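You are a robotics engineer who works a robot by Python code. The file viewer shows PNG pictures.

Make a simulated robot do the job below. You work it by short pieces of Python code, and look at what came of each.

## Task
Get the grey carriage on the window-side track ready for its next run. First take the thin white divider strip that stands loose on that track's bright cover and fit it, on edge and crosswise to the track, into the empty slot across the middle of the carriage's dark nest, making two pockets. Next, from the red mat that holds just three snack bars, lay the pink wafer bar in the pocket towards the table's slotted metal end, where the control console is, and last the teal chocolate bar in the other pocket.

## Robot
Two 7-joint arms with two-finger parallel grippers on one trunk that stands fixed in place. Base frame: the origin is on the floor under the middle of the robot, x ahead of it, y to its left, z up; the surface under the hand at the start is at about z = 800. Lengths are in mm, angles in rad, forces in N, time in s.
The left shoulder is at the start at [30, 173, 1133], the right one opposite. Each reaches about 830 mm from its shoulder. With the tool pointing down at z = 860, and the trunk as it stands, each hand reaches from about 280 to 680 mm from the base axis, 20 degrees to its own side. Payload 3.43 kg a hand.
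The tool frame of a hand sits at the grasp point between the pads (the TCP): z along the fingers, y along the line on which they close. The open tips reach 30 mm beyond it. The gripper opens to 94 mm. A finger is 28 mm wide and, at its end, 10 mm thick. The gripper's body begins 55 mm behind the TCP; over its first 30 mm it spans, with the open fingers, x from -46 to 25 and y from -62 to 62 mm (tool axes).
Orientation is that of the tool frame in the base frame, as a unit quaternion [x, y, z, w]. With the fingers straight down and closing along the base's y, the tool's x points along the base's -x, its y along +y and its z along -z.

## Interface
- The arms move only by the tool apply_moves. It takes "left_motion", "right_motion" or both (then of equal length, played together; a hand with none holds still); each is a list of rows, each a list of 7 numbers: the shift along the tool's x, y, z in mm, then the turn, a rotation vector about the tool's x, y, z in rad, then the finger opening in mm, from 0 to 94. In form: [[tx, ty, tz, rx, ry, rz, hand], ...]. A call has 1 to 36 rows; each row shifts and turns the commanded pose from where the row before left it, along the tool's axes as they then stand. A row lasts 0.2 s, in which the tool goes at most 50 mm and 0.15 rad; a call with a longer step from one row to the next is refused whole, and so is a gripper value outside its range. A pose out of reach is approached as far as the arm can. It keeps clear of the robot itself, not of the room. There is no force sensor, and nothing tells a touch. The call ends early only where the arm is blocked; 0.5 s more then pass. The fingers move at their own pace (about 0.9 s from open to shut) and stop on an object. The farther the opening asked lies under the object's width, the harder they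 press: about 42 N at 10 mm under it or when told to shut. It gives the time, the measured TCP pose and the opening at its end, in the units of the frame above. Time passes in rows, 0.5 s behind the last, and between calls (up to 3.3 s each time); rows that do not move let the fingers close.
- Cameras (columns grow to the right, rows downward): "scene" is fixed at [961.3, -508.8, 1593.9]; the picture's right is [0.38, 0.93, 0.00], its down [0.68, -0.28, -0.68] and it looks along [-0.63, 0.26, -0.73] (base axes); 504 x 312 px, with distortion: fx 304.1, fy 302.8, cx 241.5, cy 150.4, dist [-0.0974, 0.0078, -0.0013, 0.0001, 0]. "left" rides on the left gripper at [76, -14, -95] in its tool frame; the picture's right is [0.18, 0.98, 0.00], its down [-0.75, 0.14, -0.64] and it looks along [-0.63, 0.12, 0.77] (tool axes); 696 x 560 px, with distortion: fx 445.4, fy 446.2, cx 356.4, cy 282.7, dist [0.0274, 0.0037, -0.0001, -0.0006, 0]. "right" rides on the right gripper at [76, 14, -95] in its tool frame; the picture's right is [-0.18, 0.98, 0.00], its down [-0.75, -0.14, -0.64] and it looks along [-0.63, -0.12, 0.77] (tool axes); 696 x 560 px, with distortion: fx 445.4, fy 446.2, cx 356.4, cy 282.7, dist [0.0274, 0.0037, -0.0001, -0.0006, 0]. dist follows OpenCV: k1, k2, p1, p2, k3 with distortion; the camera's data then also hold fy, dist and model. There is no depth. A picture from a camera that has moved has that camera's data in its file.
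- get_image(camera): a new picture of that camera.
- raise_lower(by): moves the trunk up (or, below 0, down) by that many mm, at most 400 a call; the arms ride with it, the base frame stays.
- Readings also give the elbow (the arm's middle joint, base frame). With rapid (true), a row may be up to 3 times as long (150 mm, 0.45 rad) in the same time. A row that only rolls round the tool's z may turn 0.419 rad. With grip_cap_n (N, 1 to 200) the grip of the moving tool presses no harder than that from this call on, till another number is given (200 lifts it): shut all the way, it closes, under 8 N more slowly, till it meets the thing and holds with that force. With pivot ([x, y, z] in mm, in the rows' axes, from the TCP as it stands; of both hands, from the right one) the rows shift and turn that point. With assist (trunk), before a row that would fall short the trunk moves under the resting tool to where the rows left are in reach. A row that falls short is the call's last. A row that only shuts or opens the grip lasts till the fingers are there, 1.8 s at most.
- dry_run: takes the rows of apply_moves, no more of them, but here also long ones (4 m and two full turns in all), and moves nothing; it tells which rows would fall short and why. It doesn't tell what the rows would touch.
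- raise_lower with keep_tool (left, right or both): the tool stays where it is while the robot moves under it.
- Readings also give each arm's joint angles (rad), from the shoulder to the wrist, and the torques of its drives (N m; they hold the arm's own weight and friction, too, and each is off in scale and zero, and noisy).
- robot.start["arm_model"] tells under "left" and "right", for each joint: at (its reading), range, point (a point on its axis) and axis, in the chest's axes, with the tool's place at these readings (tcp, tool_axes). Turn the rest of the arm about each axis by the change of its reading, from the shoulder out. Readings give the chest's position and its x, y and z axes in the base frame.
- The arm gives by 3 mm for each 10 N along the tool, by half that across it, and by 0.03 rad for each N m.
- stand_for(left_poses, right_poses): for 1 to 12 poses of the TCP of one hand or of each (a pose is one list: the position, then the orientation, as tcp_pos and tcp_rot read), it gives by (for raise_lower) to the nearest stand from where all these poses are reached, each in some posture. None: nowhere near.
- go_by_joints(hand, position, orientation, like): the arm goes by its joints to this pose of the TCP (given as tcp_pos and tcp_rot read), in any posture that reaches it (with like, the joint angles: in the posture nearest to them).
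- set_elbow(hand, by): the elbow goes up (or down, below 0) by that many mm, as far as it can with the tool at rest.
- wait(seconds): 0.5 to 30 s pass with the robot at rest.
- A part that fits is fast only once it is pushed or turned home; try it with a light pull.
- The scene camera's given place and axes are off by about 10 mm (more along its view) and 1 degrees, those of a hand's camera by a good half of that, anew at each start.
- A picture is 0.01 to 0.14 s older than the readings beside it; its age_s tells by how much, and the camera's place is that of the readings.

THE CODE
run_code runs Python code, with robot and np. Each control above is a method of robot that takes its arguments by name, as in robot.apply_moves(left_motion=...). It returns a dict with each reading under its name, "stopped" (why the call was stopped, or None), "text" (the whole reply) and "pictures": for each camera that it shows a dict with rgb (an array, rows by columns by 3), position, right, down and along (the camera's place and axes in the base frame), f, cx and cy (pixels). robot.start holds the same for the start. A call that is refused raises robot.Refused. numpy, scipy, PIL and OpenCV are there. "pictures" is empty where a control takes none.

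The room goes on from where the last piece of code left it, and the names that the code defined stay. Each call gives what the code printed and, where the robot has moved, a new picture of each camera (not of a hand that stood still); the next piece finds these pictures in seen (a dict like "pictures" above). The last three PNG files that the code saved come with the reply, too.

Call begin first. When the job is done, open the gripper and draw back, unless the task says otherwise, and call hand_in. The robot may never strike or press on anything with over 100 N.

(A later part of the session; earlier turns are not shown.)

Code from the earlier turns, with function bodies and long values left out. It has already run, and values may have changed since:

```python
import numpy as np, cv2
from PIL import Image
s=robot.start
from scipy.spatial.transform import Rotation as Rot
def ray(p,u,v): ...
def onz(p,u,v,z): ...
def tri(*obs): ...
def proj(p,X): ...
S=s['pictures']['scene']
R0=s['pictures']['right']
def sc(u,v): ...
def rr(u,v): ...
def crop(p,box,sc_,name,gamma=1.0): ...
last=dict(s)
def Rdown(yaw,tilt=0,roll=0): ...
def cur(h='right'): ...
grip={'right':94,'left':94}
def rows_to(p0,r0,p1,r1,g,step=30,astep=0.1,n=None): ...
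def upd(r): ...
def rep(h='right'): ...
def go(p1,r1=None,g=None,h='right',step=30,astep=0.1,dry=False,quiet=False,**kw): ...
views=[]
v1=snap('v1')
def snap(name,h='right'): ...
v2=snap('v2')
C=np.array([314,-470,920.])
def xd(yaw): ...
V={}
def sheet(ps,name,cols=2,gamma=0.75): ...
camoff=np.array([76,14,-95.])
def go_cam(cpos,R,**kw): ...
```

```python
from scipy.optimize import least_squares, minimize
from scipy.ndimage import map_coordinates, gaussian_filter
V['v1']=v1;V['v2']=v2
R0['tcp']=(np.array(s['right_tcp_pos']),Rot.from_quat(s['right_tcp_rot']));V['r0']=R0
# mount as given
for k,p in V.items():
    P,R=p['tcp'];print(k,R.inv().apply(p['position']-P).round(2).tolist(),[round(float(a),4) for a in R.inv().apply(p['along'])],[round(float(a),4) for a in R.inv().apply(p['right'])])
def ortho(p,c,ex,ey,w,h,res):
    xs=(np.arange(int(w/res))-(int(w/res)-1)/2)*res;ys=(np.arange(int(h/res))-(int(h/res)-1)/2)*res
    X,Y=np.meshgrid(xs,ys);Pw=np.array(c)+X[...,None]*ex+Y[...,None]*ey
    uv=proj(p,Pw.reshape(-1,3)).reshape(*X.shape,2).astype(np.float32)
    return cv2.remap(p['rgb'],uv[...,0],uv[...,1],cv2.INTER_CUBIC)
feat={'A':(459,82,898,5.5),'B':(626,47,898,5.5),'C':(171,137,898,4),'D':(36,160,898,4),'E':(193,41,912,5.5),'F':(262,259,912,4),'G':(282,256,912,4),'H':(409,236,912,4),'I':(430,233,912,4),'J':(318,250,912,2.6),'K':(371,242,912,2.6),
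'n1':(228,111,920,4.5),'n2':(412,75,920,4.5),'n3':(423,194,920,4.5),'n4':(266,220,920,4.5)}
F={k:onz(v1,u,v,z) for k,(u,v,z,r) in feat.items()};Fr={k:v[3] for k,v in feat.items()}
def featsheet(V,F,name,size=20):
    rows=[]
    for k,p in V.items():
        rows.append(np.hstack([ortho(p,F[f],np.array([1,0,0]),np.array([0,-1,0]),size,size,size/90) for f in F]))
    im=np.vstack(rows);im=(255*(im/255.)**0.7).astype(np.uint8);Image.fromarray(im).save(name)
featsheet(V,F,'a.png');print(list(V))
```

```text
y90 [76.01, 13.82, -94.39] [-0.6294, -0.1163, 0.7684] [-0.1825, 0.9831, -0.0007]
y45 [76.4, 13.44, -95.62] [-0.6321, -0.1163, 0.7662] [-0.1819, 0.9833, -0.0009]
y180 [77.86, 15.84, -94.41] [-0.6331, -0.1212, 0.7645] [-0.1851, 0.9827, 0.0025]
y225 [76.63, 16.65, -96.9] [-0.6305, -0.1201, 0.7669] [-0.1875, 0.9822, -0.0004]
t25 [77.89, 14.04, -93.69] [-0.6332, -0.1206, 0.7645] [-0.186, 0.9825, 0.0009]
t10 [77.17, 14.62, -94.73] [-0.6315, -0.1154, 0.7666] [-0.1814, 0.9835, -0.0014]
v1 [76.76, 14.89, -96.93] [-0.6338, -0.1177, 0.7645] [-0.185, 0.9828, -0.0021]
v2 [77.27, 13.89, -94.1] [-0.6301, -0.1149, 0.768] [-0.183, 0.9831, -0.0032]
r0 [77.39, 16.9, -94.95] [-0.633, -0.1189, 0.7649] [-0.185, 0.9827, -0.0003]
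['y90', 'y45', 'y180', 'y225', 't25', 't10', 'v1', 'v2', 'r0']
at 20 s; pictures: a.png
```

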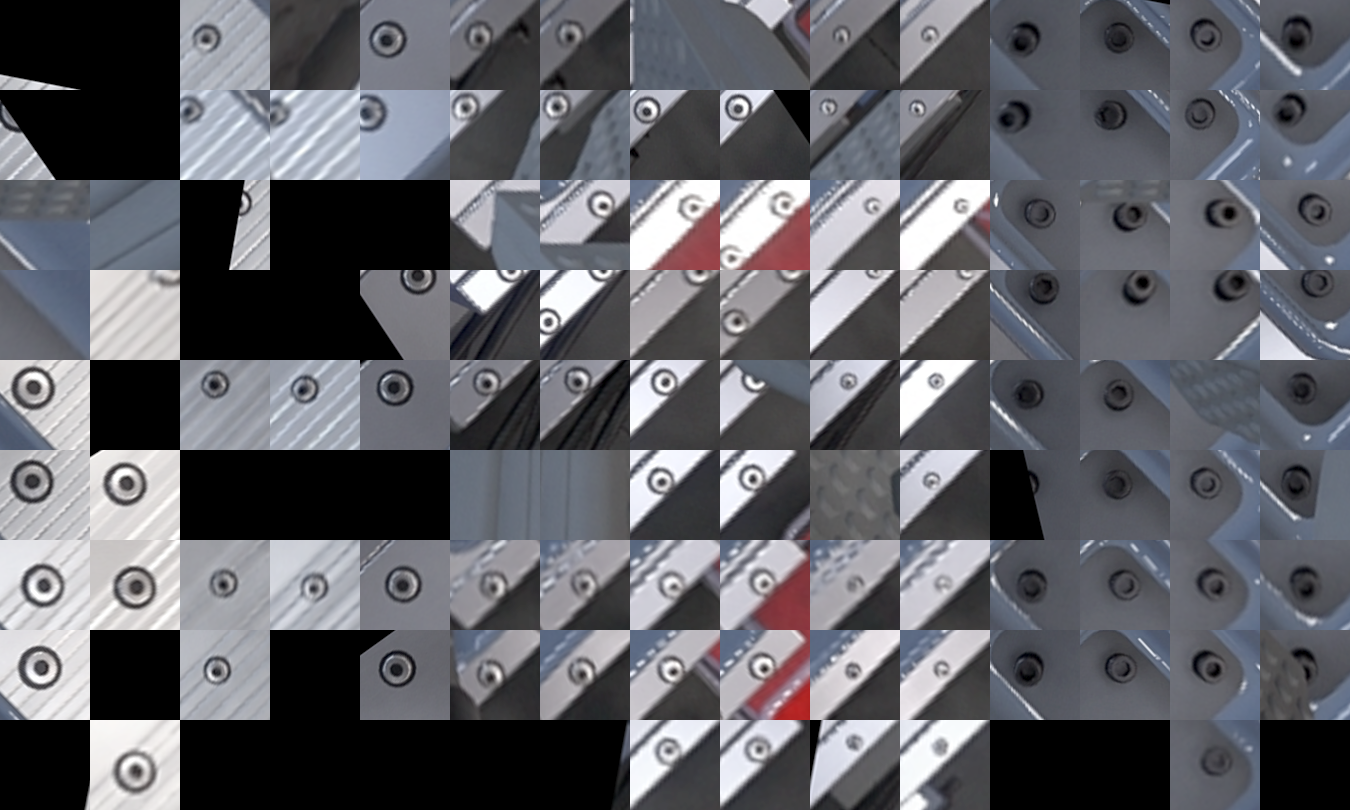

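```python
names=list(F)
init={ # pixel in the sheet
'y90':{'C':(206,38),'E':(387,39),'F':(478,36),'G':(568,35),'J':(841,35),'K':(930,35),'n1':(1022,39),'n2':(1119,37),'n3':(1206,35),'n4':(1297,34)},
'y45':{'C':(191,111),'E':(371,113),'F':(465,107),'G':(556,107),'H':(647,110),'I':(737,108),'J':(828,107),'K':(917,108),'n1':(1014,116),'n2':(1110,115),'n3':(1200,115),'n4':(1291,110)},
'y180':{'G':(602,205),'H':(692,206),'I':(783,205),'J':(872,205),'K':(961,206),'n1':(1040,213),'n2':(1130,215),'n3':(1223,213),'n4':(1315,210)},
'y225':{'B':(168,272),'E':(418,277),'F':(511,271),'G':(601,269),'H':(698,272),'n1':(1043,288),'n2':(1140,286),'n3':(1233,285),'n4':(1318,283)},
't25':{'A':(33,388),'C':(215,384),'D':(305,389),'E':(394,387),'F':(487,384),'G':(577,382),'H':(663,382),'J':(848,381),'K':(936,381),'n1':(1029,394),'n2':(1119,394),'n4':(1303,389)},
't10':{'A':(31,482),'B':(125,484),'H':(660,482),'I':(752,478),'K':(931,481),'n2':(1118,484),'n3':(1206,483),'n4':(1296,482)},
'v1':{'A':(42,585),'B':(134,587),'C':(223,583),'D':(313,587),'E':(403,584),'F':(493,586),'G':(584,585),'H':(672,585),'I':(761,582),'J':(854,584),'K':(941,583),'n1':(1032,585),'n2':(1124,585),'n3':(1213,584),'n4':(1303,583)},
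'v2':{'A':(39,667),'C':(217,670),'E':(397,668),'F':(490,675),'G':(581,673),'H':(670,670),'I':(761,667),'J':(852,671),'K':(941,669),'n1':(1028,669),'n2':(1120,667),'n3':(1210,666)},
'r0':{'B':(135,772),'H':(668,750),'I':(758,749),'J':(853,743),'K':(940,747),'n3':(1216,762)}}
Fr.update({'A':5.3,'B':5.3,'C':3.6,'D':3.6,'E':4.6,'F':3.2,'G':3.2,'H':3.2,'I':3.2,'J':2.2,'K':2.2,'n1':4.2,'n2':4.2,'n3':4.2,'n4':4.2})
def center(p,X,r):
    g=p['rgb'].astype(float).mean(2)
    rs=np.linspace(0.3,r,int(r/0.2));th=np.linspace(0,2*np.pi,48,endpoint=False)
    off=np.stack([np.outer(rs,np.cos(th)),np.outer(rs,np.sin(th)),np.zeros((len(rs),48))],-1)
    def cost(d):
        uv=proj(p,(X+[d[0],d[1],0]+off).reshape(-1,3))
        v=map_coordinates(g,[uv[:,1],uv[:,0]],order=1,mode='nearest').reshape(len(rs),48)
        return (v.var(1)*rs).sum()/rs.sum()
    o=minimize(cost,[0,0],method='Nelder-Mead',options=dict(initial_simplex=[[0,0],[.3,0],[0,.3]],xatol=0.01,fatol=0.01))
    return X+[*o.x,0],np.linalg.norm(o.x)
obs=[]
for i,(k,p) in enumerate(V.items()):
    for f,(u,v) in init[k].items():
        j=names.index(f)
        X=F[f]+np.array([(u-j*90-44.5)*20/90,-(v-i*90-44.5)*20/90,0])
        X2,dd=center(p,X,Fr[f])
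        if dd>0.8: print('moved',k,f,dd);continue
        obs.append((k,f,proj(p,X2)[0]))
print(len(obs))
def campose(p):
    return np.array(p['position'],float),Rot.from_matrix(np.stack([p['right'],p['down'],p['along']],1))
Mr=Rot.from_matrix(np.stack([[-0.1843,0.9829,0],np.cross([-0.6318,-0.1183,0.766],[-0.1843,0.9829,0]),[-0.6318,-0.1183,0.766]],1))
def campose_tcp(p):
    P,R=p['tcp'];return P+R.apply([76,14.3,-95]),R*Mr
def withpose(p,pos,R):
    q=dict(p);M=R.as_matrix();q.update(position=pos,right=M[:,0],down=M[:,1],along=M[:,2]);return q
def corr(p,x,src=campose,d=None):
    pos,R=src(p)
    if d is not None:
        pos=pos+d[:3];R=Rot.from_rotvec(d[3:])*R
    return withpose(p,pos+R.apply(x[:3]),R*Rot.from_rotvec(x[3:6]))
def BA(src,sp=None,sr=None):
    ks=list(V)
    def res(x):
        Ps={f:x[6+3*j:9+3*j] for j,f in enumerate(names)};n0=6+3*len(names)
        cams={k:corr(V[k],x,src,None if sp is None else x[n0+6*i:n0+6*i+6]) for i,k in enumerate(ks)}
        r=[(proj(cams[k],Ps[f])[0]-uv)/(0.7 if f[0]=='n' else 0.3) for k,f,uv in obs]
        r=np.concatenate(r+[x[:3]/6,x[3:6]/0.012])
        if sp is not None: r=np.concatenate([r,(x[n0:].reshape(-1,6)/([sp]*3+[sr]*3)).ravel()])
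        return r
    x0=np.concatenate([np.zeros(6)]+[F[f] for f in names]+([] if sp is None else [np.zeros(6*len(ks))]))
    o=least_squares(res,x0,loss='soft_l1',f_scale=2,x_scale='jac')
    print('rms',np.sqrt(np.mean(o.fun[:2*len(obs)]**2)),'mount',o.x[:3].round(2).tolist(),np.degrees(o.x[3:6]).round(2).tolist())
    return o
oa=BA(campose);ob=BA(campose_tcp)
for j,f in enumerate(names):print(f,oa.x[6+3*j:9+3*j],ob.x[6+3*j:9+3*j])
```

```text
moved y90 n3 0.8188712662849914
moved y45 E 1.183138520926518
moved y180 n1 1.1095503730237999
moved y180 n2 0.8331114790374184
moved y180 n3 0.8974792407750427
moved y180 n4 0.969763928117633
moved y225 B 2.1526058560403736
moved y225 n2 1.1294518452181614
moved y225 n3 0.823152159922431
moved y225 n4 1.0816672209314222
moved v1 H 0.9518028640558477
moved v1 n2 0.913586518736251
moved v2 n3 0.894553589125774
80
rms 2.2100300132024193 mount [-1.1, 1.52, 1.22] [0.62, 0.65, 0.02]
rms 2.553007277859568 mount [-3.14, -0.91, 3.57] [0.42, 1.22, 0.21]
A [ 355.8 -386.4  905.5] [ 356.2 -387.3  906.6]
B [ 423.3 -318.4  908.3] [ 426.4 -317.7  900.3]
C [ 222.6 -519.5  905.9] [ 224.9 -518.8  906.2]
D [ 155.8 -586.3  908. ] [ 157.8 -585.9  903.9]
E [ 215.6 -452.9  920.2] [ 217.2 -453.8  918.5]
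F [ 314.5 -564.7  920.6] [ 315.5 -564.2  920.1]
G [ 325.9 -553.6  920.3] [ 326.8 -553.1  919.7]
H [ 394.7 -485.2  919.5] [ 395.  -485.3  919.2]
I [ 406.3 -474.   919. ] [ 406.2 -473.9  919. ]
J [ 345.9 -534.1  919. ] [ 346.8 -533.6  919. ]
K [ 374.7 -505.4  919. ] [ 375.1 -505.2  919. ]
n1 [ 246.4 -475.3  923.4] [ 247.8 -475.9  921.8]
n2 [ 325.  -396.7  921.9] [ 326.  -397.5  922.1]
n3 [ 379.5 -451.2  923.2] [ 379.9 -451.6  921.3]
n4 [ 300.8 -530.4  922.6] [ 301.8 -529.8  921.5]
at 20 s; pictures: none, as the robot has not moved
```

```python
def campose_avg(p):
    a,Ra=campose(p);b,Rb=campose_tcp(p)
    return (a+b)/2,Ra*Rot.from_rotvec((Ra.inv()*Rb).as_rotvec()/2)
res={}
for nm,src in [('cam',campose),('tcp',campose_tcp),('avg',campose_avg)]:
    o=BA(src,0.7,0.002);res[nm]=o
    n0=6+3*len(names)
    d=o.x[n0:].reshape(-1,6);print(nm,'cost',o.cost,'pos sd',d[:,:3].std(0).round(2).tolist(),'rot sd',(d[:,3:].std(0)*1000).round(2).tolist())
    cov=np.linalg.inv(o.jac.T@o.jac);print('sd',np.sqrt(np.diag(cov))[:3].round(2).tolist(),np.degrees(np.sqrt(np.diag(cov))[3:6]).round(2).tolist(),np.sqrt(np.diag(cov))[6:9].round(2).tolist())
for j,f in enumerate(names):print(f,*[res[k].x[6+3*j:9+3*j] for k in res])
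```

```text
rms 0.4687564514831779 mount [-2.09, 1.28, 1.69] [0.54, 0.8, 0.18]
cam cost 21.768001749691447 pos sd [0.27, 0.33, 0.64] rot sd [0.62, 0.32, 0.35]
sd [0.7, 1.19, 1.57] [0.12, 0.19, 0.23] [0.58, 0.57, 1.85]
rms 0.46398007302850613 mount [-1.71, 0.15, 3.04] [0.52, 0.84, 0.41]
tcp cost 21.985571061795376 pos sd [0.28, 0.29, 0.55] rot sd [0.75, 0.75, 0.91]
sd [0.7, 1.21, 1.57] [0.12, 0.19, 0.23] [0.58, 0.55, 1.87]
rms 0.4601185833534049 mount [-1.89, 0.72, 2.35] [0.53, 0.82, 0.3]
avg cost 18.54257437206496 pos sd [0.22, 0.29, 0.38] rot sd [0.46, 0.32, 0.43]
sd [0.69, 1.19, 1.55] [0.12, 0.19, 0.23] [0.58, 0.56, 1.84]
A [ 355.6 -386.8  906.9] [ 356.8 -387.6  906.4] [ 356.2 -387.2  906.6]
B [ 424.1 -318.7  906.4] [ 425.2 -320.   906. ] [ 424.7 -319.3  906.1]
C [ 223.2 -518.5  907.5] [ 224.6 -518.3  906.7] [ 223.9 -518.4  907. ]
D [ 156.4 -585.1  907.7] [ 157.9 -584.4  906.6] [ 157.1 -584.8  907.1]
E [ 215.9 -452.8  920.2] [ 217.5 -453.   919. ] [ 216.6 -452.9  919.6]
F [ 314.3 -564.6  921.1] [ 315.  -564.3  920.6] [ 314.6 -564.5  920.8]
G [ 325.7 -553.3  921.1] [ 326.4 -553.1  920.5] [ 326.1 -553.2  920.7]
H [ 394.1 -485.2  920.9] [ 394.7 -485.7  920.4] [ 394.5 -485.4  920.6]
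I [ 405.5 -473.8  920.9] [ 406.1 -474.4  920.4] [ 405.8 -474.1  920.6]
J [ 345.6 -533.5  920.5] [ 346.4 -533.5  919.9] [ 346.  -533.5  920.2]
K [ 374.2 -505.   920.4] [ 374.8 -505.4  919.9] [ 374.5 -505.2  920.1]
n1 [ 246.6 -475.3  923.6] [ 248.  -475.4  922.6] [ 247.3 -475.3  923. ]
n2 [ 325.  -397.   923.1] [ 326.3 -397.7  922.2] [ 325.6 -397.3  922.7]
n3 [ 379.1 -451.4  923.9] [ 379.9 -452.   923.3] [ 379.5 -451.7  923.6]
n4 [ 300.6 -529.8  923.5] [ 301.5 -529.8  922.8] [ 301.  -529.8  923.1]
at 20 s; pictures: none, as the robot has not moved
```

```python
oo=res['avg'];MX=oo.x[:6].copy()
for j,f in enumerate(names):F[f]=oo.x[6+3*j:9+3*j].copy()
def cal(p): return corr(p,MX,campose_avg)
go([420,-420,1080],Rdown(180),astep=0.14)
go([470,-370,1070],Rdown(240),astep=0.14)
robot.wait(seconds=0.5);V['d240']=snap('d240')
```

```text
right t 22.0 pos [ 420.3 -421.4 1082.7] yaw -179.54 zaxis [0.002, 0.0, -1.0] open 93.9 stopped None
   q [0.426, 0.323, -0.007, 1.585, -0.353, 1.105, -0.3] tau [-5.43, -13.01, 2.99, -5.98, 0.06, 0.16, -0.12] elbow [152.9, -329.6, 1391.7] chest [0.2, 0.5, 1134.2]
right t 24.0 pos [ 469.  -369.4 1070.2] yaw -120.00 zaxis [-0.0017, -0.001, -1.0] open 93.9 stopped None
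   q [0.424, 0.449, 0.178, 1.501, -0.459, 1.145, -1.133] tau [-6.27, -14.01, 3.54, -5.58, 0.03, 0.03, -0.1] elbow [187.2, -330.8, 1368.7] chest [0.5, 0.3, 1134.2]
at 25 s; pictures: scene, right
```

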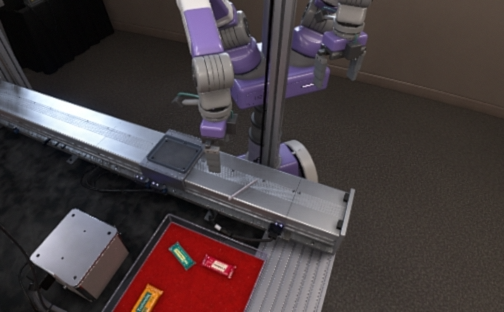

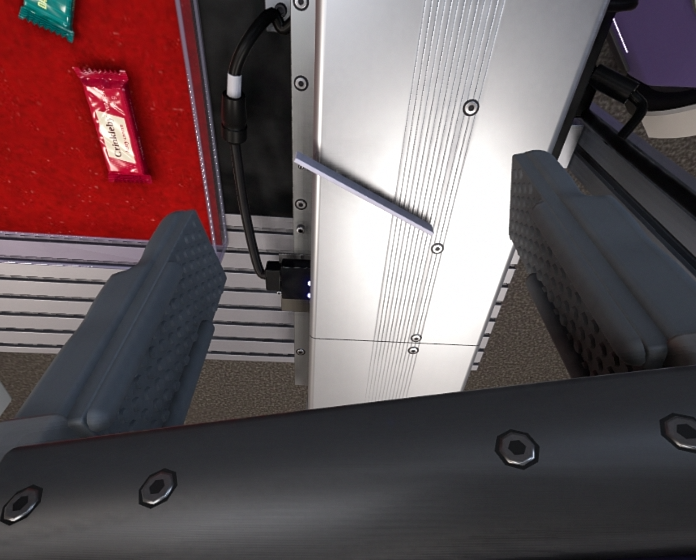

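```python
p=cal(V['d240'])
crop(p,(500,50,696,300),4,'a.png',0.55)
crop(p,(270,120,470,270),6,'b.png',1.0)
# post: intersect vertical planes
def az(p,u,v):
    o,d=ray(p,u,v);return o[:2],d[:2]/np.linalg.norm(d[:2])
def isect(a,b):
    t=np.linalg.solve(np.stack([a[1],-b[1]],1),b[0]-a[0]);return a[0]+a[1]*t[0]
for a in [(262,100),(273,100),(285,100)]:
    for b in [(690,185),(690,225),(690,260)]:
        print(a,b,isect(az(S,*a),az(p,*b)))
print(onz(p,296,160,920),onz(p,432,230,920))
```

```text
(262, 100) (690, 185) [ 347.5 -197.1]
(262, 100) (690, 225) [ 365.4 -206.2]
(262, 100) (690, 260) [ 378.6 -212.9]
(273, 100) (690, 185) [ 333.7 -153.8]
(273, 100) (690, 225) [ 355.4 -166.1]
(273, 100) (690, 260) [ 371.1 -175. ]
(285, 100) (690, 185) [ 317.2 -102.2]
(285, 100) (690, 225) [ 343.5 -118.8]
(285, 100) (690, 260) [ 362.4 -130.7]
[ 514.7 -365.2  920. ] [ 482.2 -274.5  920. ]
at 25 s; pictures: a.png, b.png
```

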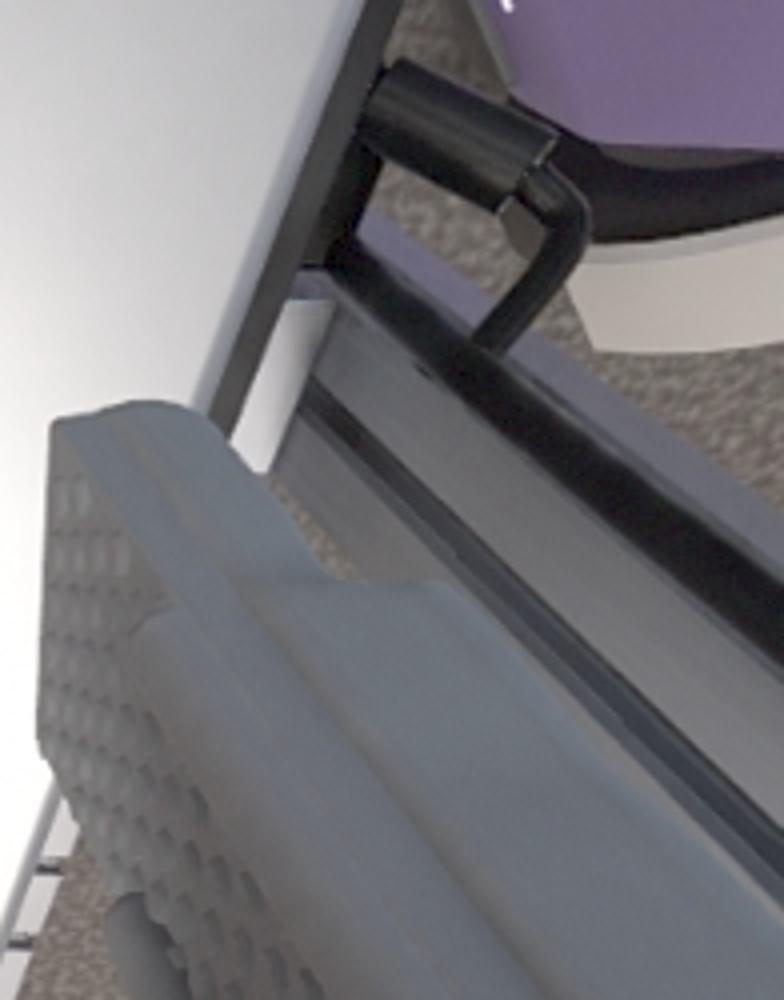

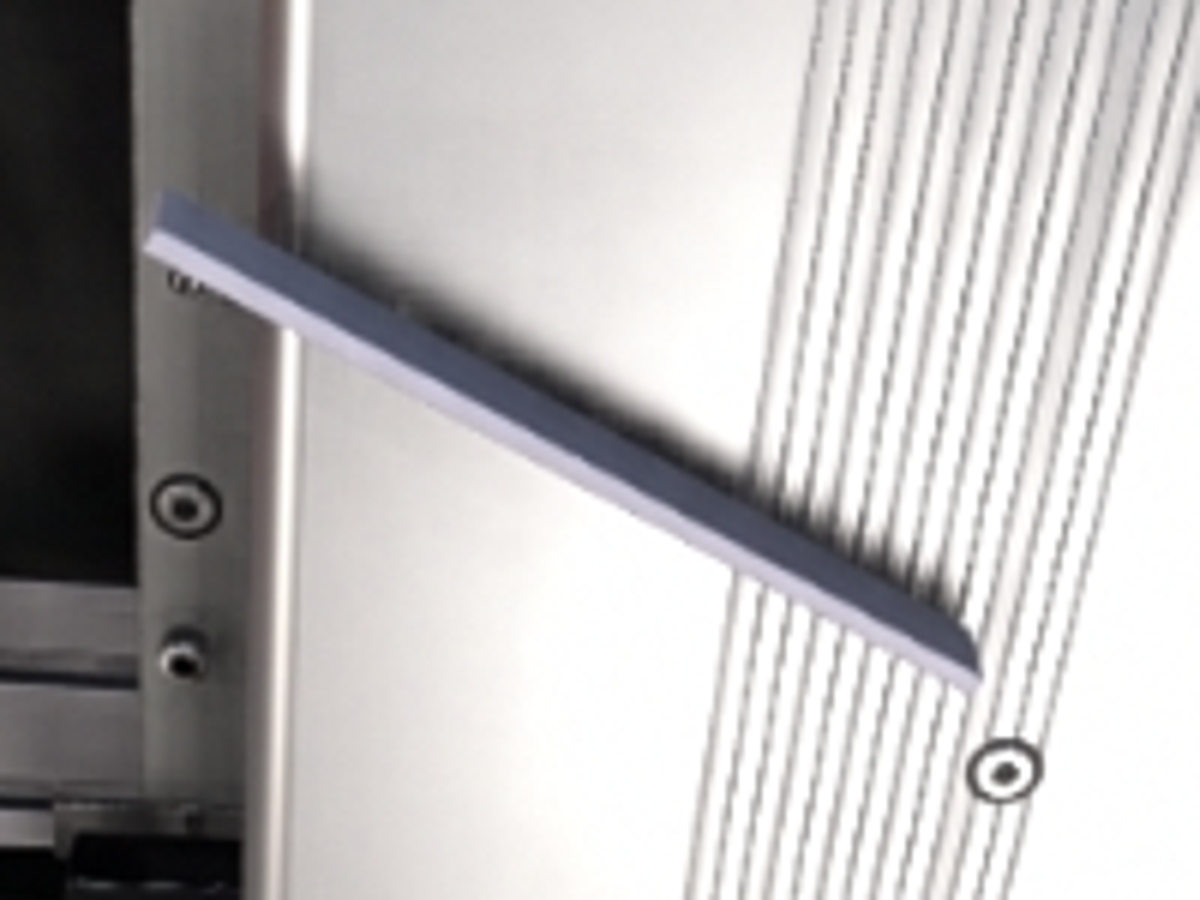

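```python
D=np.array([498.5,-320,913])
P=D+12*xd(200);P[2]=990
go(P,Rdown(200));robot.wait(seconds=0.5);V['d200']=snap('d200')
P=D+20*xd(155);P[2]=1000
go(P,Rdown(155));robot.wait(seconds=0.5);V['d155']=snap('d155')
P=D+10*xd(110);P[2]=1000
go(P,Rdown(110));robot.wait(seconds=0.5);V['d110']=snap('d110')
sheet([V['d200'],V['d155'],V['d110']],'a.png',gamma=1)
```

```text
right t 26.4 pos [ 487.5 -323.2  986.3] yaw -160.08 zaxis [0.0003, -0.002, -1.0] open 93.9 stopped None
   q [0.265, 0.59, 0.012, 1.592, -0.442, 0.915, -0.339] tau [-7.05, -14.7, 3.57, -5.16, 0.19, 0.04, -0.15] elbow [230.9, -309.2, 1345.2] chest [0.3, 0.4, 1134.2]
right t 28.8 pos [ 480.9 -309.8 1001.1] yaw 154.93 zaxis [0.0054, -0.0033, -1.0] open 93.9 stopped None
   q [0.105, 0.548, -0.166, 1.637, -0.328, 0.897, 0.393] tau [-7.03, -13.55, 2.64, -5.24, 0.09, 0.03, -0.14] elbow [226.4, -285.5, 1365.4] chest [0.3, 0.3, 1134.2]
right t 31.4 pos [ 493.9 -312.5 1000.4] yaw 109.95 zaxis [-0.0026, 0.0067, -1.0] open 93.9 stopped None
   q [0.012, 0.606, -0.307, 1.562, -0.202, 0.918, 1.08] tau [-7.48, -13.42, 2.21, -5.79, 0.1, 0.11, -0.09] elbow [239.5, -269.0, 1359.5] chest [0.3, 0.2, 1134.3]
at 32 s; pictures: scene, right, a.png
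```

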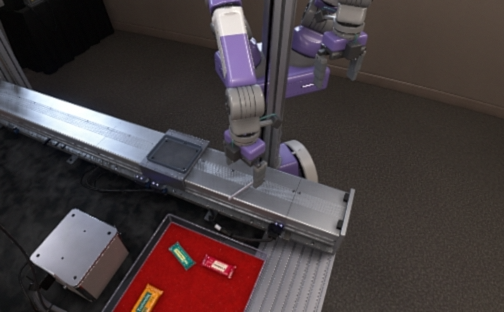

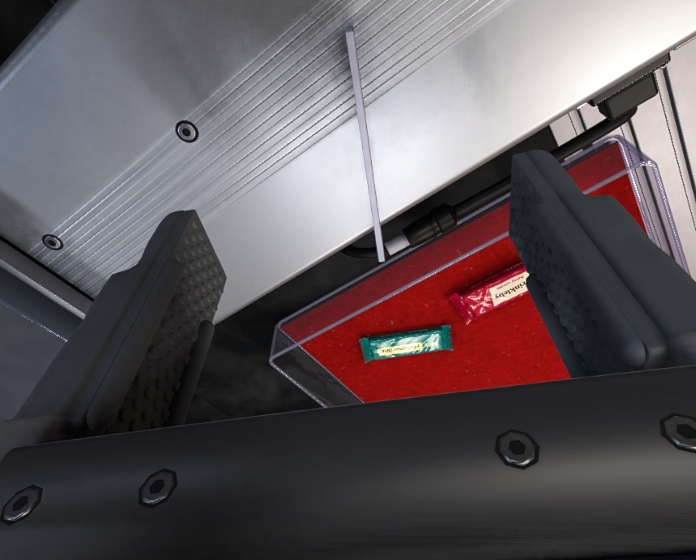

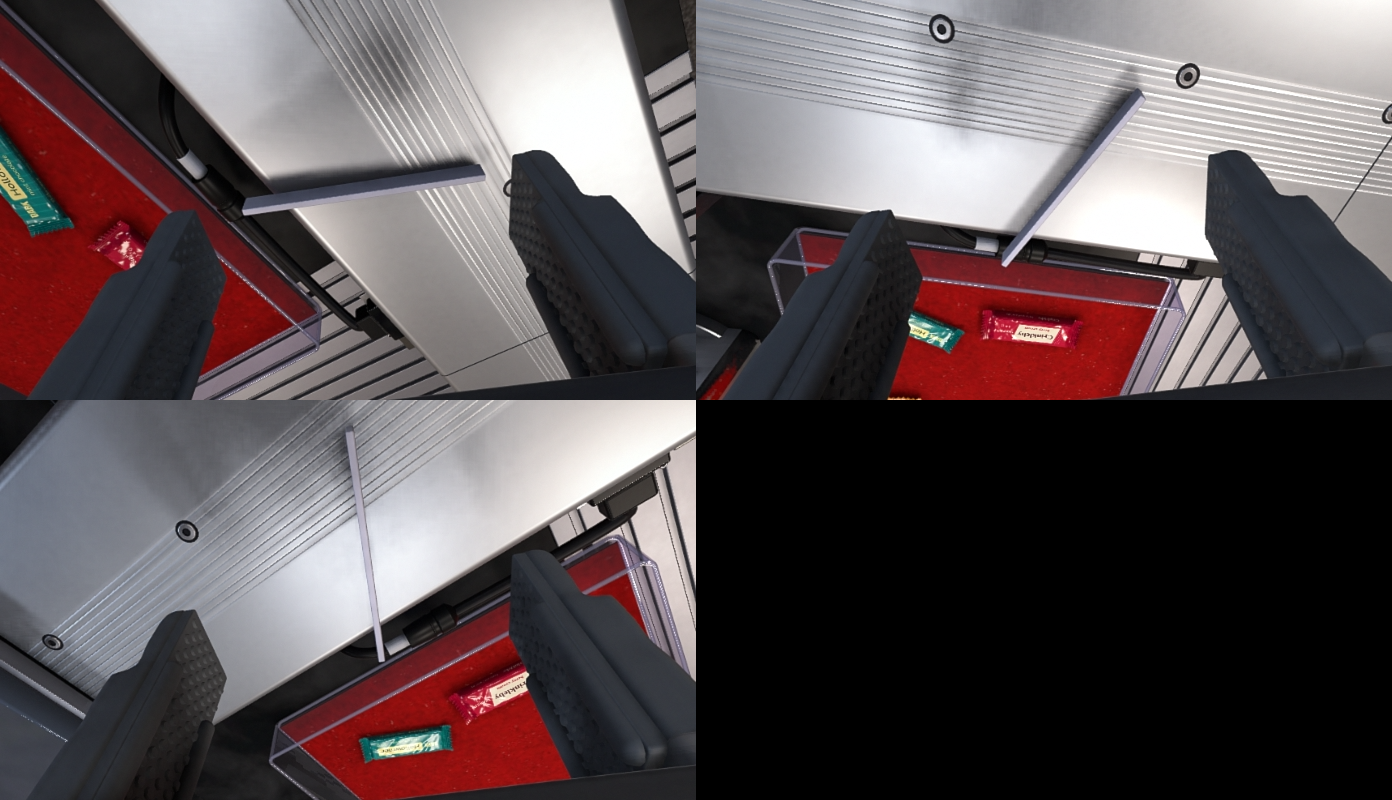

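```python
r=robot.set_elbow(hand='right',by=-35);upd(r);rep()
def zooms(items,name,half=20,sc_=10,gamma=1.0,cols=3):
    ims=[]
    for p,u,v in items:
        u=int(round(u));v=int(round(v))
        a=cv2.copyMakeBorder(p['rgb'],half,half,half,half,cv2.BORDER_CONSTANT)[v:v+2*half,u:u+2*half]
        a=(255*(a/255.)**gamma).astype(np.uint8)
        a=cv2.resize(a,None,fx=sc_,fy=sc_,interpolation=cv2.INTER_CUBIC)
        for t in range(2*half):
            if (u-half+t)%5==0:
                x=int((t+.5)*sc_);cv2.line(a,(x,0),(x,7),(255,255,0),1)
                if (u-half+t)%10==0: cv2.putText(a,str(u-half+t),(x-13,20),0,0.42,(0,200,0),1)
            if (v-half+t)%5==0:
                y=int((t+.5)*sc_);cv2.line(a,(0,y),(7,y),(255,255,0),1)
                if (v-half+t)%10==0: cv2.putText(a,str(v-half+t),(9,y+4),0,0.42,(0,200,0),1)
        ims.append(a)
    while len(ims)%cols: ims.append(np.zeros_like(ims[0]))
    Image.fromarray(np.vstack([np.hstack(ims[i:i+cols]) for i in range(0,len(ims),cols)])).save(name)
zooms([(V['d200'],250,205),(V['d155'],312,258),(V['d110'],380,255),(V['d200'],478,172),(V['d155'],440,98),(V['d110'],350,35)],'a.png')
```

```text
right t 33.3 pos [ 494.2 -312.9 1000.3] yaw 109.95 zaxis [-0.0026, 0.0067, -1.0] open 93.9 stopped None
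   q [0.52, 0.623, 0.431, 1.56, -0.689, 1.058, 1.419] tau [-7.65, -14.63, 4.42, -4.92, 0.09, 0.14, -0.1] elbow [221.8, -345.9, 1325.2] chest [0.2, -0.0, 1133.4]
at 33 s; pictures: scene, a.png
```

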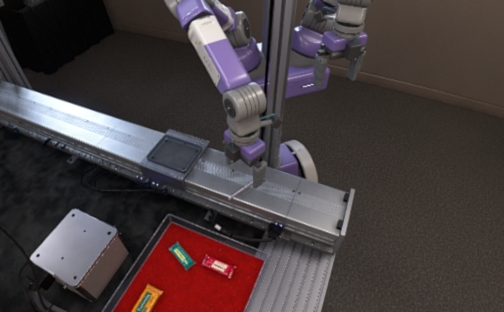

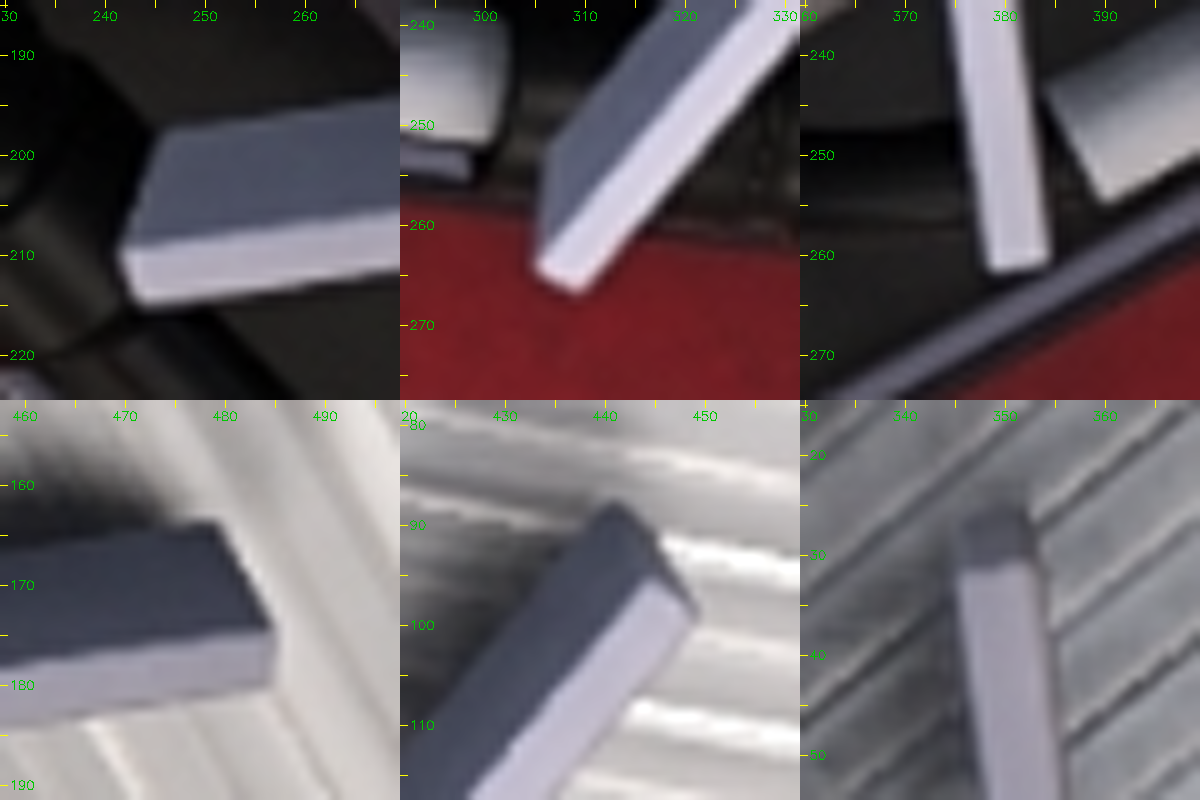

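```python
dobs={'d200':{'aLt':(241.3,209.7),'aRt':(243.2,215.3),'aLb':(245.6,197.6),'bLt':(484.7,174.0),'bRt':(484.7,179.5),'bLb':(479,163.5)},
'd155':{'aLt':(304.8,264.2),'aRt':(309.6,267.2),'aLb':(306,252.5),'bLt':(444.5,94.8),'bRt':(449.3,99.0),'bLb':(440,87.5)},
'd110':{'aLt':(378.3,262),'aRt':(384.5,261),'bLt':(345,32),'bRt':(352.8,30.5),'bLb':(344.5,26.5),'bRb':(352,25.2)},
'd240':{'aLt':(270+(152+.5)/6-.5,120+(228+.5)/6-.5),'aRt':(270+(143+.5)/6-.5,120+(250+.5)/6-.5),'aLb':(270+(166+.5)/6-.5,120+(187+.5)/6-.5),'bLt':(270+(984+.5)/6-.5,120+(678+.5)/6-.5)}}
extra=[('d240','B',471,107),('d240','L',437,248),('d240','M',416,338),('d240','N',413,350),('d155','B',246,28),('d155','L',492,75),('d110','B',187,131),('d110','A',52,242),('r0','L',607.5,122),('r0','M',662.5,172),('r0','N',670.5,179)]
for k,f,u,v in extra:
    X=onz(cal(V[k]),u,v,906.4)
    if f not in F:F[f]=X;names.append(f);Fr[f]=5.3
    X2,dd=center(cal(V[k]),X,5.0);print(k,f,X2,round(dd,2))
    obs.append((k,f,proj(cal(V[k]),X2)[0]))
def boxpts(b):
    cx,cy,z0,yaw,L,T,H=b;e=xd(yaw);n=xd(yaw+90)
    return {a+sd+t:np.array([cx,cy,z0])+e*L/2*(1 if a=='b' else -1)+n*T/2*(1 if sd=='L' else -1)+np.array([0,0,H if t=='t' else 0]) for a in 'ab' for sd in 'LR' for t in 'tb'}
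def BA2():
    ks=list(V);n0=6+3*len(names);n1=n0+6*len(ks)
    def res(x):
        Ps={f:x[6+3*j:9+3*j] for j,f in enumerate(names)}
        cams={k:corr(V[k],x,campose_avg,x[n0+6*i:n0+6*i+6]) for i,k in enumerate(ks)}
        r=[(proj(cams[k],Ps[f])[0]-uv)/(0.7 if f[0]=='n' else 0.3) for k,f,uv in obs]
        B=boxpts(x[n1:])
        r+=[(proj(cams[k],B[f])[0]-uv)/0.4 for k in dobs for f,uv in dobs[k].items()]
        cz=np.array([Ps[f][2] for f in 'ABCDLMN'])
        r+=[x[:3]/5,x[3:6]/0.012,(x[n0:n1].reshape(-1,6)/([0.55]*3+[0.0014]*3)).ravel(),(cz-cz.mean())/0.2,[(x[n1+2]-cz.mean())/0.3]]
        return np.concatenate(r)
    x0=np.concatenate([MX]+[F[f] for f in names]+[np.zeros(6*len(ks)),[498,-320,906,110,96,3,12]])
    o=least_squares(res,x0,loss='soft_l1',f_scale=2,x_scale='jac')
    sd=np.sqrt(np.diag(np.linalg.inv(o.jac.T@o.jac)))
    print('cost',o.cost,'mount',o.x[:3].round(2).tolist(),np.degrees(o.x[3:6]).round(2).tolist(),'sd',sd[:3].round(2).tolist())
    print('box',o.x[n1:].round(2).tolist(),sd[n1:].round(2).tolist())
    return o,{k:corr(V[k],o.x,campose_avg,o.x[n0+6*i:n0+6*i+6]) for i,k in enumerate(ks)},o.x[n1:]
o2,cams,box=BA2()
MX=o2.x[:6].copy()
for j,f in enumerate(names):F[f]=o2.x[6+3*j:9+3*j].copy();print(f,F[f])
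```

```text
d240 B [ 423.3 -319.4  906.4] 0.31
d240 L [ 491.6 -251.1  906.4] 0.26
d240 M [ 555.7 -187.1  906.4] 0.38
d240 N [ 566.3 -176.5  906.4] 0.12
d155 B [ 424.2 -318.   906.4] 0.4
d155 L [ 492.2 -250.6  906.4] 0.39
d110 B [ 423.  -318.8  906.4] 0.31
d110 A [ 354.6 -386.7  906.4] 0.04
r0 L [ 493.1 -252.1  906.4] 0.15
r0 M [ 557.1 -188.4  906.4] 0.5
r0 N [ 567.8 -177.9  906.4] 0.54
cost 35.86009210687118 mount [-2.26, 1.12, 2.9] [0.64, 0.94, 0.12] sd [0.38, 0.92, 1.1]
box [500.66, -317.22, 906.52, 108.54, 100.72, 2.72, 9.98] [0.38, 0.36, 1.37, 0.12, 0.27, 0.09, 0.2]
A [ 355.9 -387.2  906.4]
B [ 423.7 -319.3  906.4]
C [ 224.1 -518.9  906.5]
D [ 157.5 -585.6  906.5]
E [ 216.6 -453.5  919.3]
F [ 315.  -564.6  920.4]
G [ 326.3 -553.3  920.3]
H [ 394.4 -485.3  920.2]
I [ 405.8 -474.   920.2]
J [ 346.2 -533.5  919.8]
K [ 374.6 -505.1  919.7]
n1 [ 247.3 -475.8  922.8]
n2 [ 325.3 -397.5  922.5]
n3 [ 379.3 -451.6  923.3]
n4 [ 301.2 -530.   922.7]
L [ 491.5 -251.4  906.5]
M [ 555.2 -187.5  906.5]
N [ 565.7 -177.   906.5]
at 33 s; pictures: none, as the robot has not moved
```

```python
NC=np.mean([F[k] for k in ['n1','n2','n3','n4']],0)
e=(F['n2']-F['n1'])+(F['n3']-F['n4']);w=(F['n2']-F['n3'])+(F['n1']-F['n4'])
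print(NC,np.degrees(np.arctan2(e[1],e[0])),np.degrees(np.arctan2(w[1],w[0])),np.linalg.norm(e)/2,np.linalg.norm(w)/2)
for a,b in [('D','N'),('F','I')]:
    e=F[b]-F[a];print(np.degrees(np.arctan2(e[1],e[0])))
TY=45.0;eu=xd(TY);ew=xd(TY+90)
def N(u,w,z):return np.array([NC[0],NC[1],0])+u*eu+w*ew+[0,0,z]
def toN(X):
    d=np.array(X)-[NC[0],NC[1],0];return np.array([d@eu,d@ew,d[2]])
for sgn,nm in [(1,'a.png'),(-1,'b.png')]:
    it=[]
    for k in ['v2','t25','t10','y90','y45','y180','y225','v1']:
        uv=proj(cams[k],N(0,50*sgn,927))[0];it.append((V[k],*uv))
    zooms(it,nm,half=22,sc_=8,gamma=0.7,cols=4)
```

```text
[ 313.3 -463.7  922.8] 45.09721731026489 134.8958385982836 110.55431715376942 76.4599510635844
45.0264383102826
44.95144745821582
at 33 s; pictures: a.png, b.png
```

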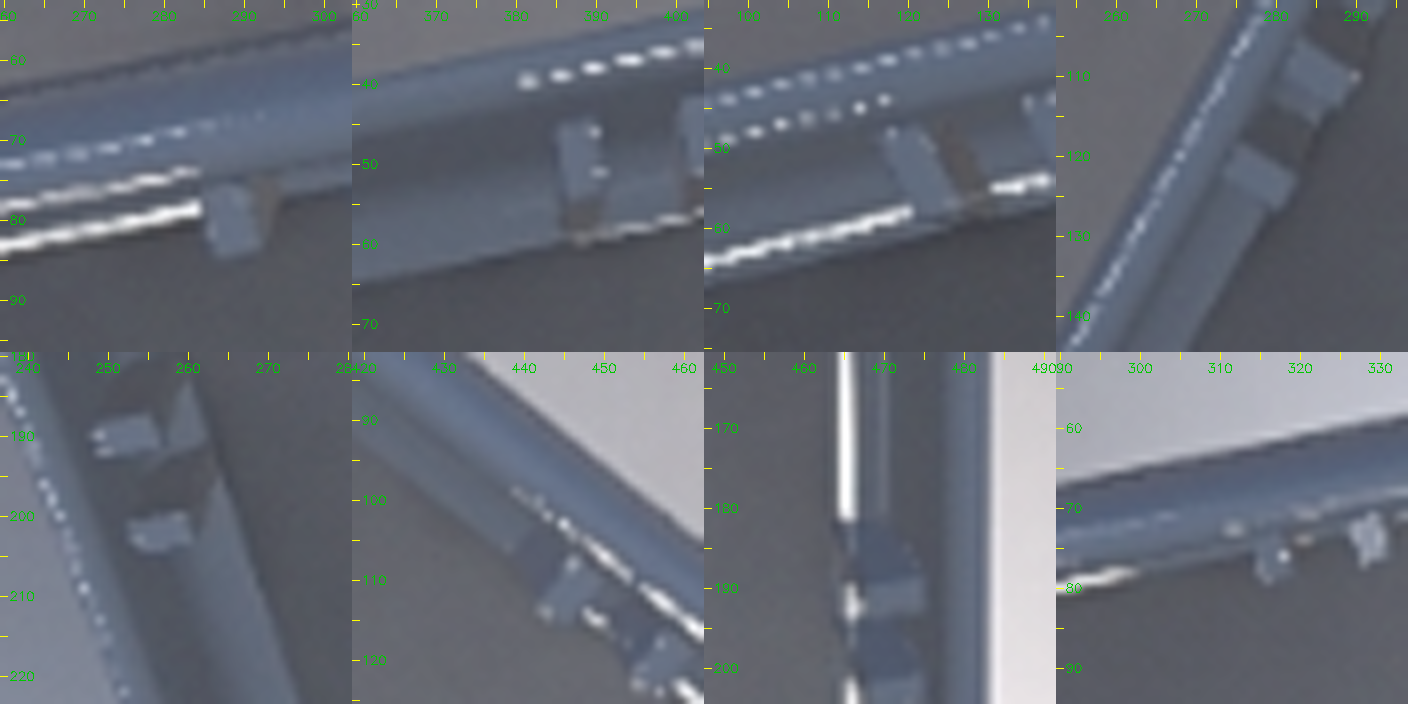

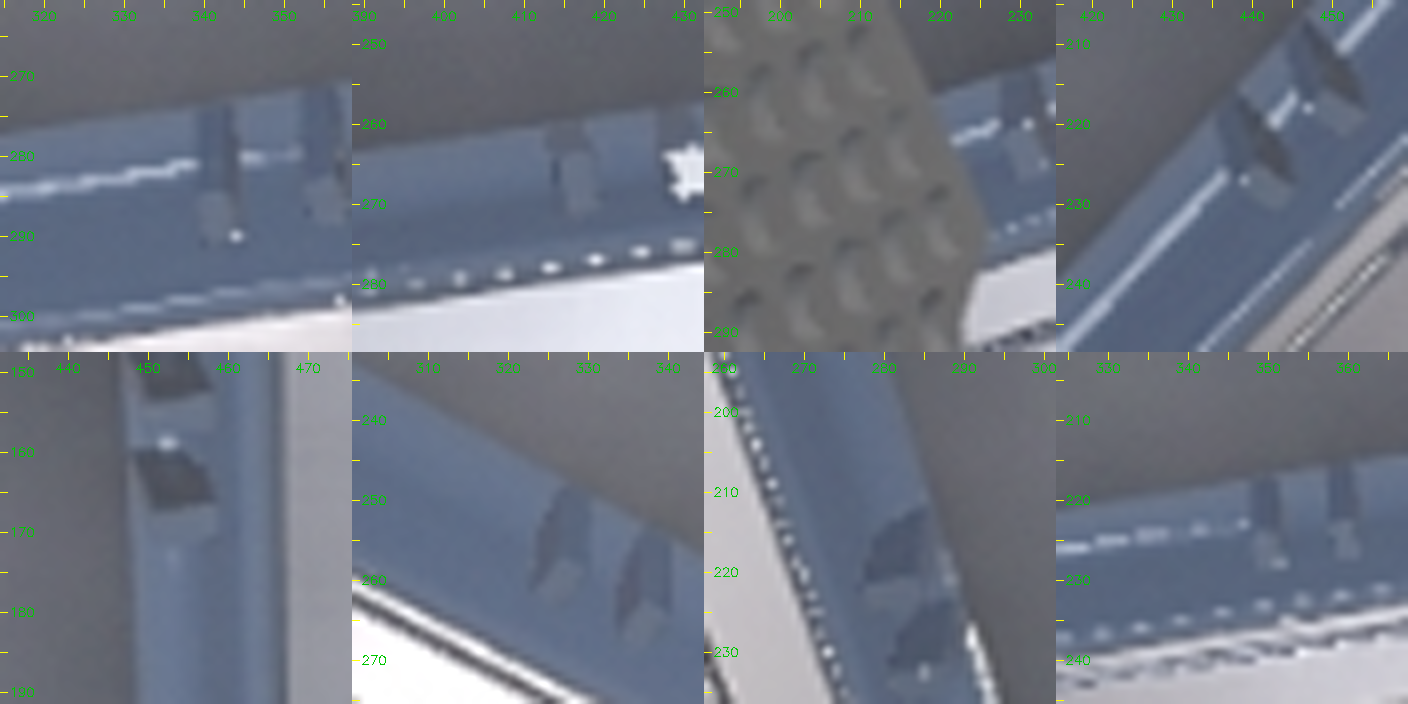

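```python
rib={'Fm':{'v2':(288.6,80.3),'t25':(388.2,49.5),'t10':(120,51),'y90':(277.8,122.5),'y45':(256.5,202),'y180':(445.5,111),'y225':(471.5,191),'v1':(316.5,76.7)},
'Fp':{'v2':(307.3,75.9),'y90':(285,110.5),'y45':(252.3,190),'y180':(457,120),'y225':(471.5,202.5),'v1':(328.7,73.8)},
'Nm':{'v2':(341.8,287.5),'t25':(416.8,267.3),'y90':(442,228),'y45':(454.5,169),'y180':(326.5,260),'y225':(281,223),'v1':(350,226.3)},
'Np':{'v2':(355.3,285.3),'t25':(430,266),'y90':(451,218.5),'y45':(454,155.5),'y180':(337,265.5),'y225':(285,233.3),'v1':(360,225)}}
RB={}
for k,o in rib.items():
    X,e=tri(*[(cams[v],*uv) for v,uv in o.items()]);RB[k]=X;print(k,toN(X).round(2).tolist(),e)
zr=np.mean([RB[k][2] for k in RB])
uc=np.mean([toN(RB[k])[0] for k in RB])
def grid(a,c,size,res,step=2):
    a=a.copy();n=a.shape[0]
    for t in np.arange(np.ceil((c[0]-size/2)/step)*step,c[0]+size/2,step):
        x=int(round((t-c[0])/res+(n-1)/2));cv2.line(a,(x,0),(x,8),(255,255,0),1);cv2.putText(a,'%d'%t,(x-7,20),0,0.35,(0,255,0),1)
    for t in np.arange(np.ceil((c[1]-size/2)/step)*step,c[1]+size/2,step):
        y=int(round(-(t-c[1])/res+(n-1)/2));cv2.line(a,(0,y),(8,y),(255,255,0),1);cv2.putText(a,'%d'%t,(10,y+4),0,0.35,(0,255,0),1)
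    return a
rows=[]
for sgn in (1,-1):
    rows.append(np.hstack([grid((255*(ortho(cams[k],N(uc,50*sgn,zr),eu,-ew,20,20,20/280)/255.)**0.6).astype(np.uint8),(uc,50*sgn),20,20/280) for k in ['v2','t25','y90','y45','y225']]))
Image.fromarray(np.vstack(rows)).save('a.png')
Image.fromarray((255*(ortho(cams['t25'],N(0,0,zr),eu,-ew,170,140,0.14)/255.)**0.7).astype(np.uint8)).save('b.png')
```

```text
Fm [2.5, 49.58, 931.51] [0.6, 0.2, 0.7, 0.1, 0.4, 0.5, 0.3, 0.7]
Fp [9.27, 49.49, 931.34] [0.4, 0.2, 0.4, 0.3, 0.4, 0.4]
Nm [2.58, -49.55, 931.33] [0.0, 0.1, 0.2, 0.2, 0.1, 0.2, 0.1]
Np [9.44, -49.65, 931.13] [0.1, 0.4, 0.2, 0.3, 0.1, 0.2, 0.3]
at 33 s; pictures: a.png, b.png
```

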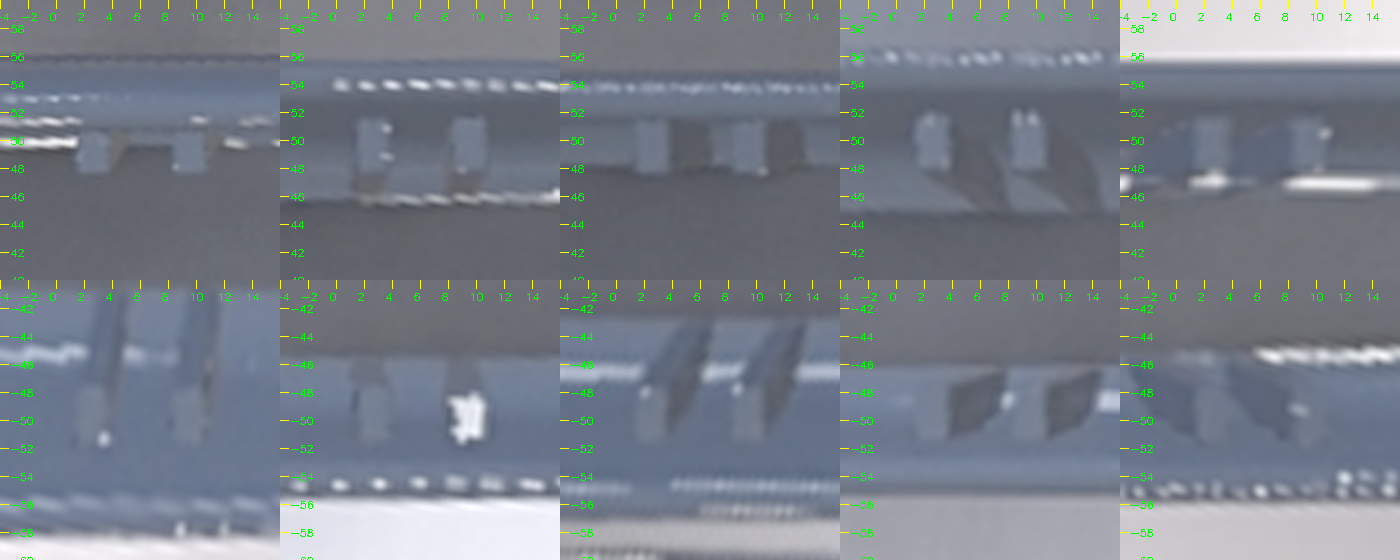

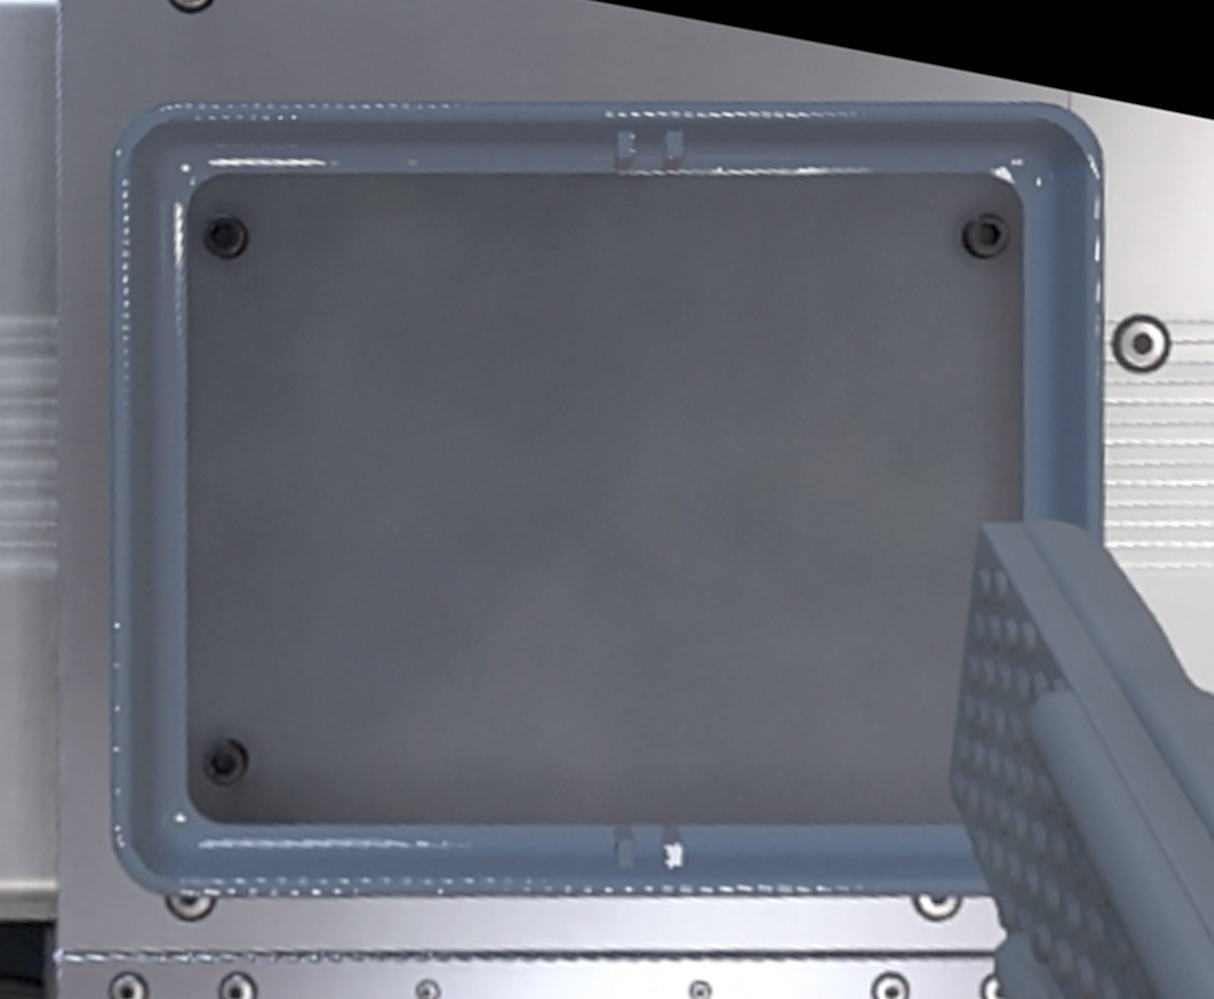

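```python
def setgrip(g,h='right',n=1,**kw):
    grip[h]=g
    r=robot.apply_moves(**{h+'_motion':[[0,0,0,0,0,0,float(g)]]*n},**kw);upd(r);print('opening',last[h+'_opening'],last['stopped']);return r
G={}
G[94]=snap('g94');G[94]['open']=last['right_opening']
for g in (55,20,0):
    setgrip(g);robot.wait(seconds=0.5);G[g]=snap('g%d'%g);G[g]['open']=last['right_opening']
rep()
sheet(list(G.values()),'a.png',gamma=0.6)
```

```text
opening 54.8 None
opening 20.0 None
opening 0.2 None
right t 37.0 pos [ 494.3 -312.4 1000.3] yaw 109.95 zaxis [-0.0026, 0.0067, -1.0] open 0.2 stopped None
   q [0.518, 0.623, 0.428, 1.56, -0.688, 1.056, 1.417] tau [-6.95, -14.63, 4.47, -5.07, 0.1, 0.1, -0.13] elbow [223.9, -344.2, 1330.4] chest [0.3, 0.3, 1133.4]
at 38 s; pictures: scene, right, a.png
```

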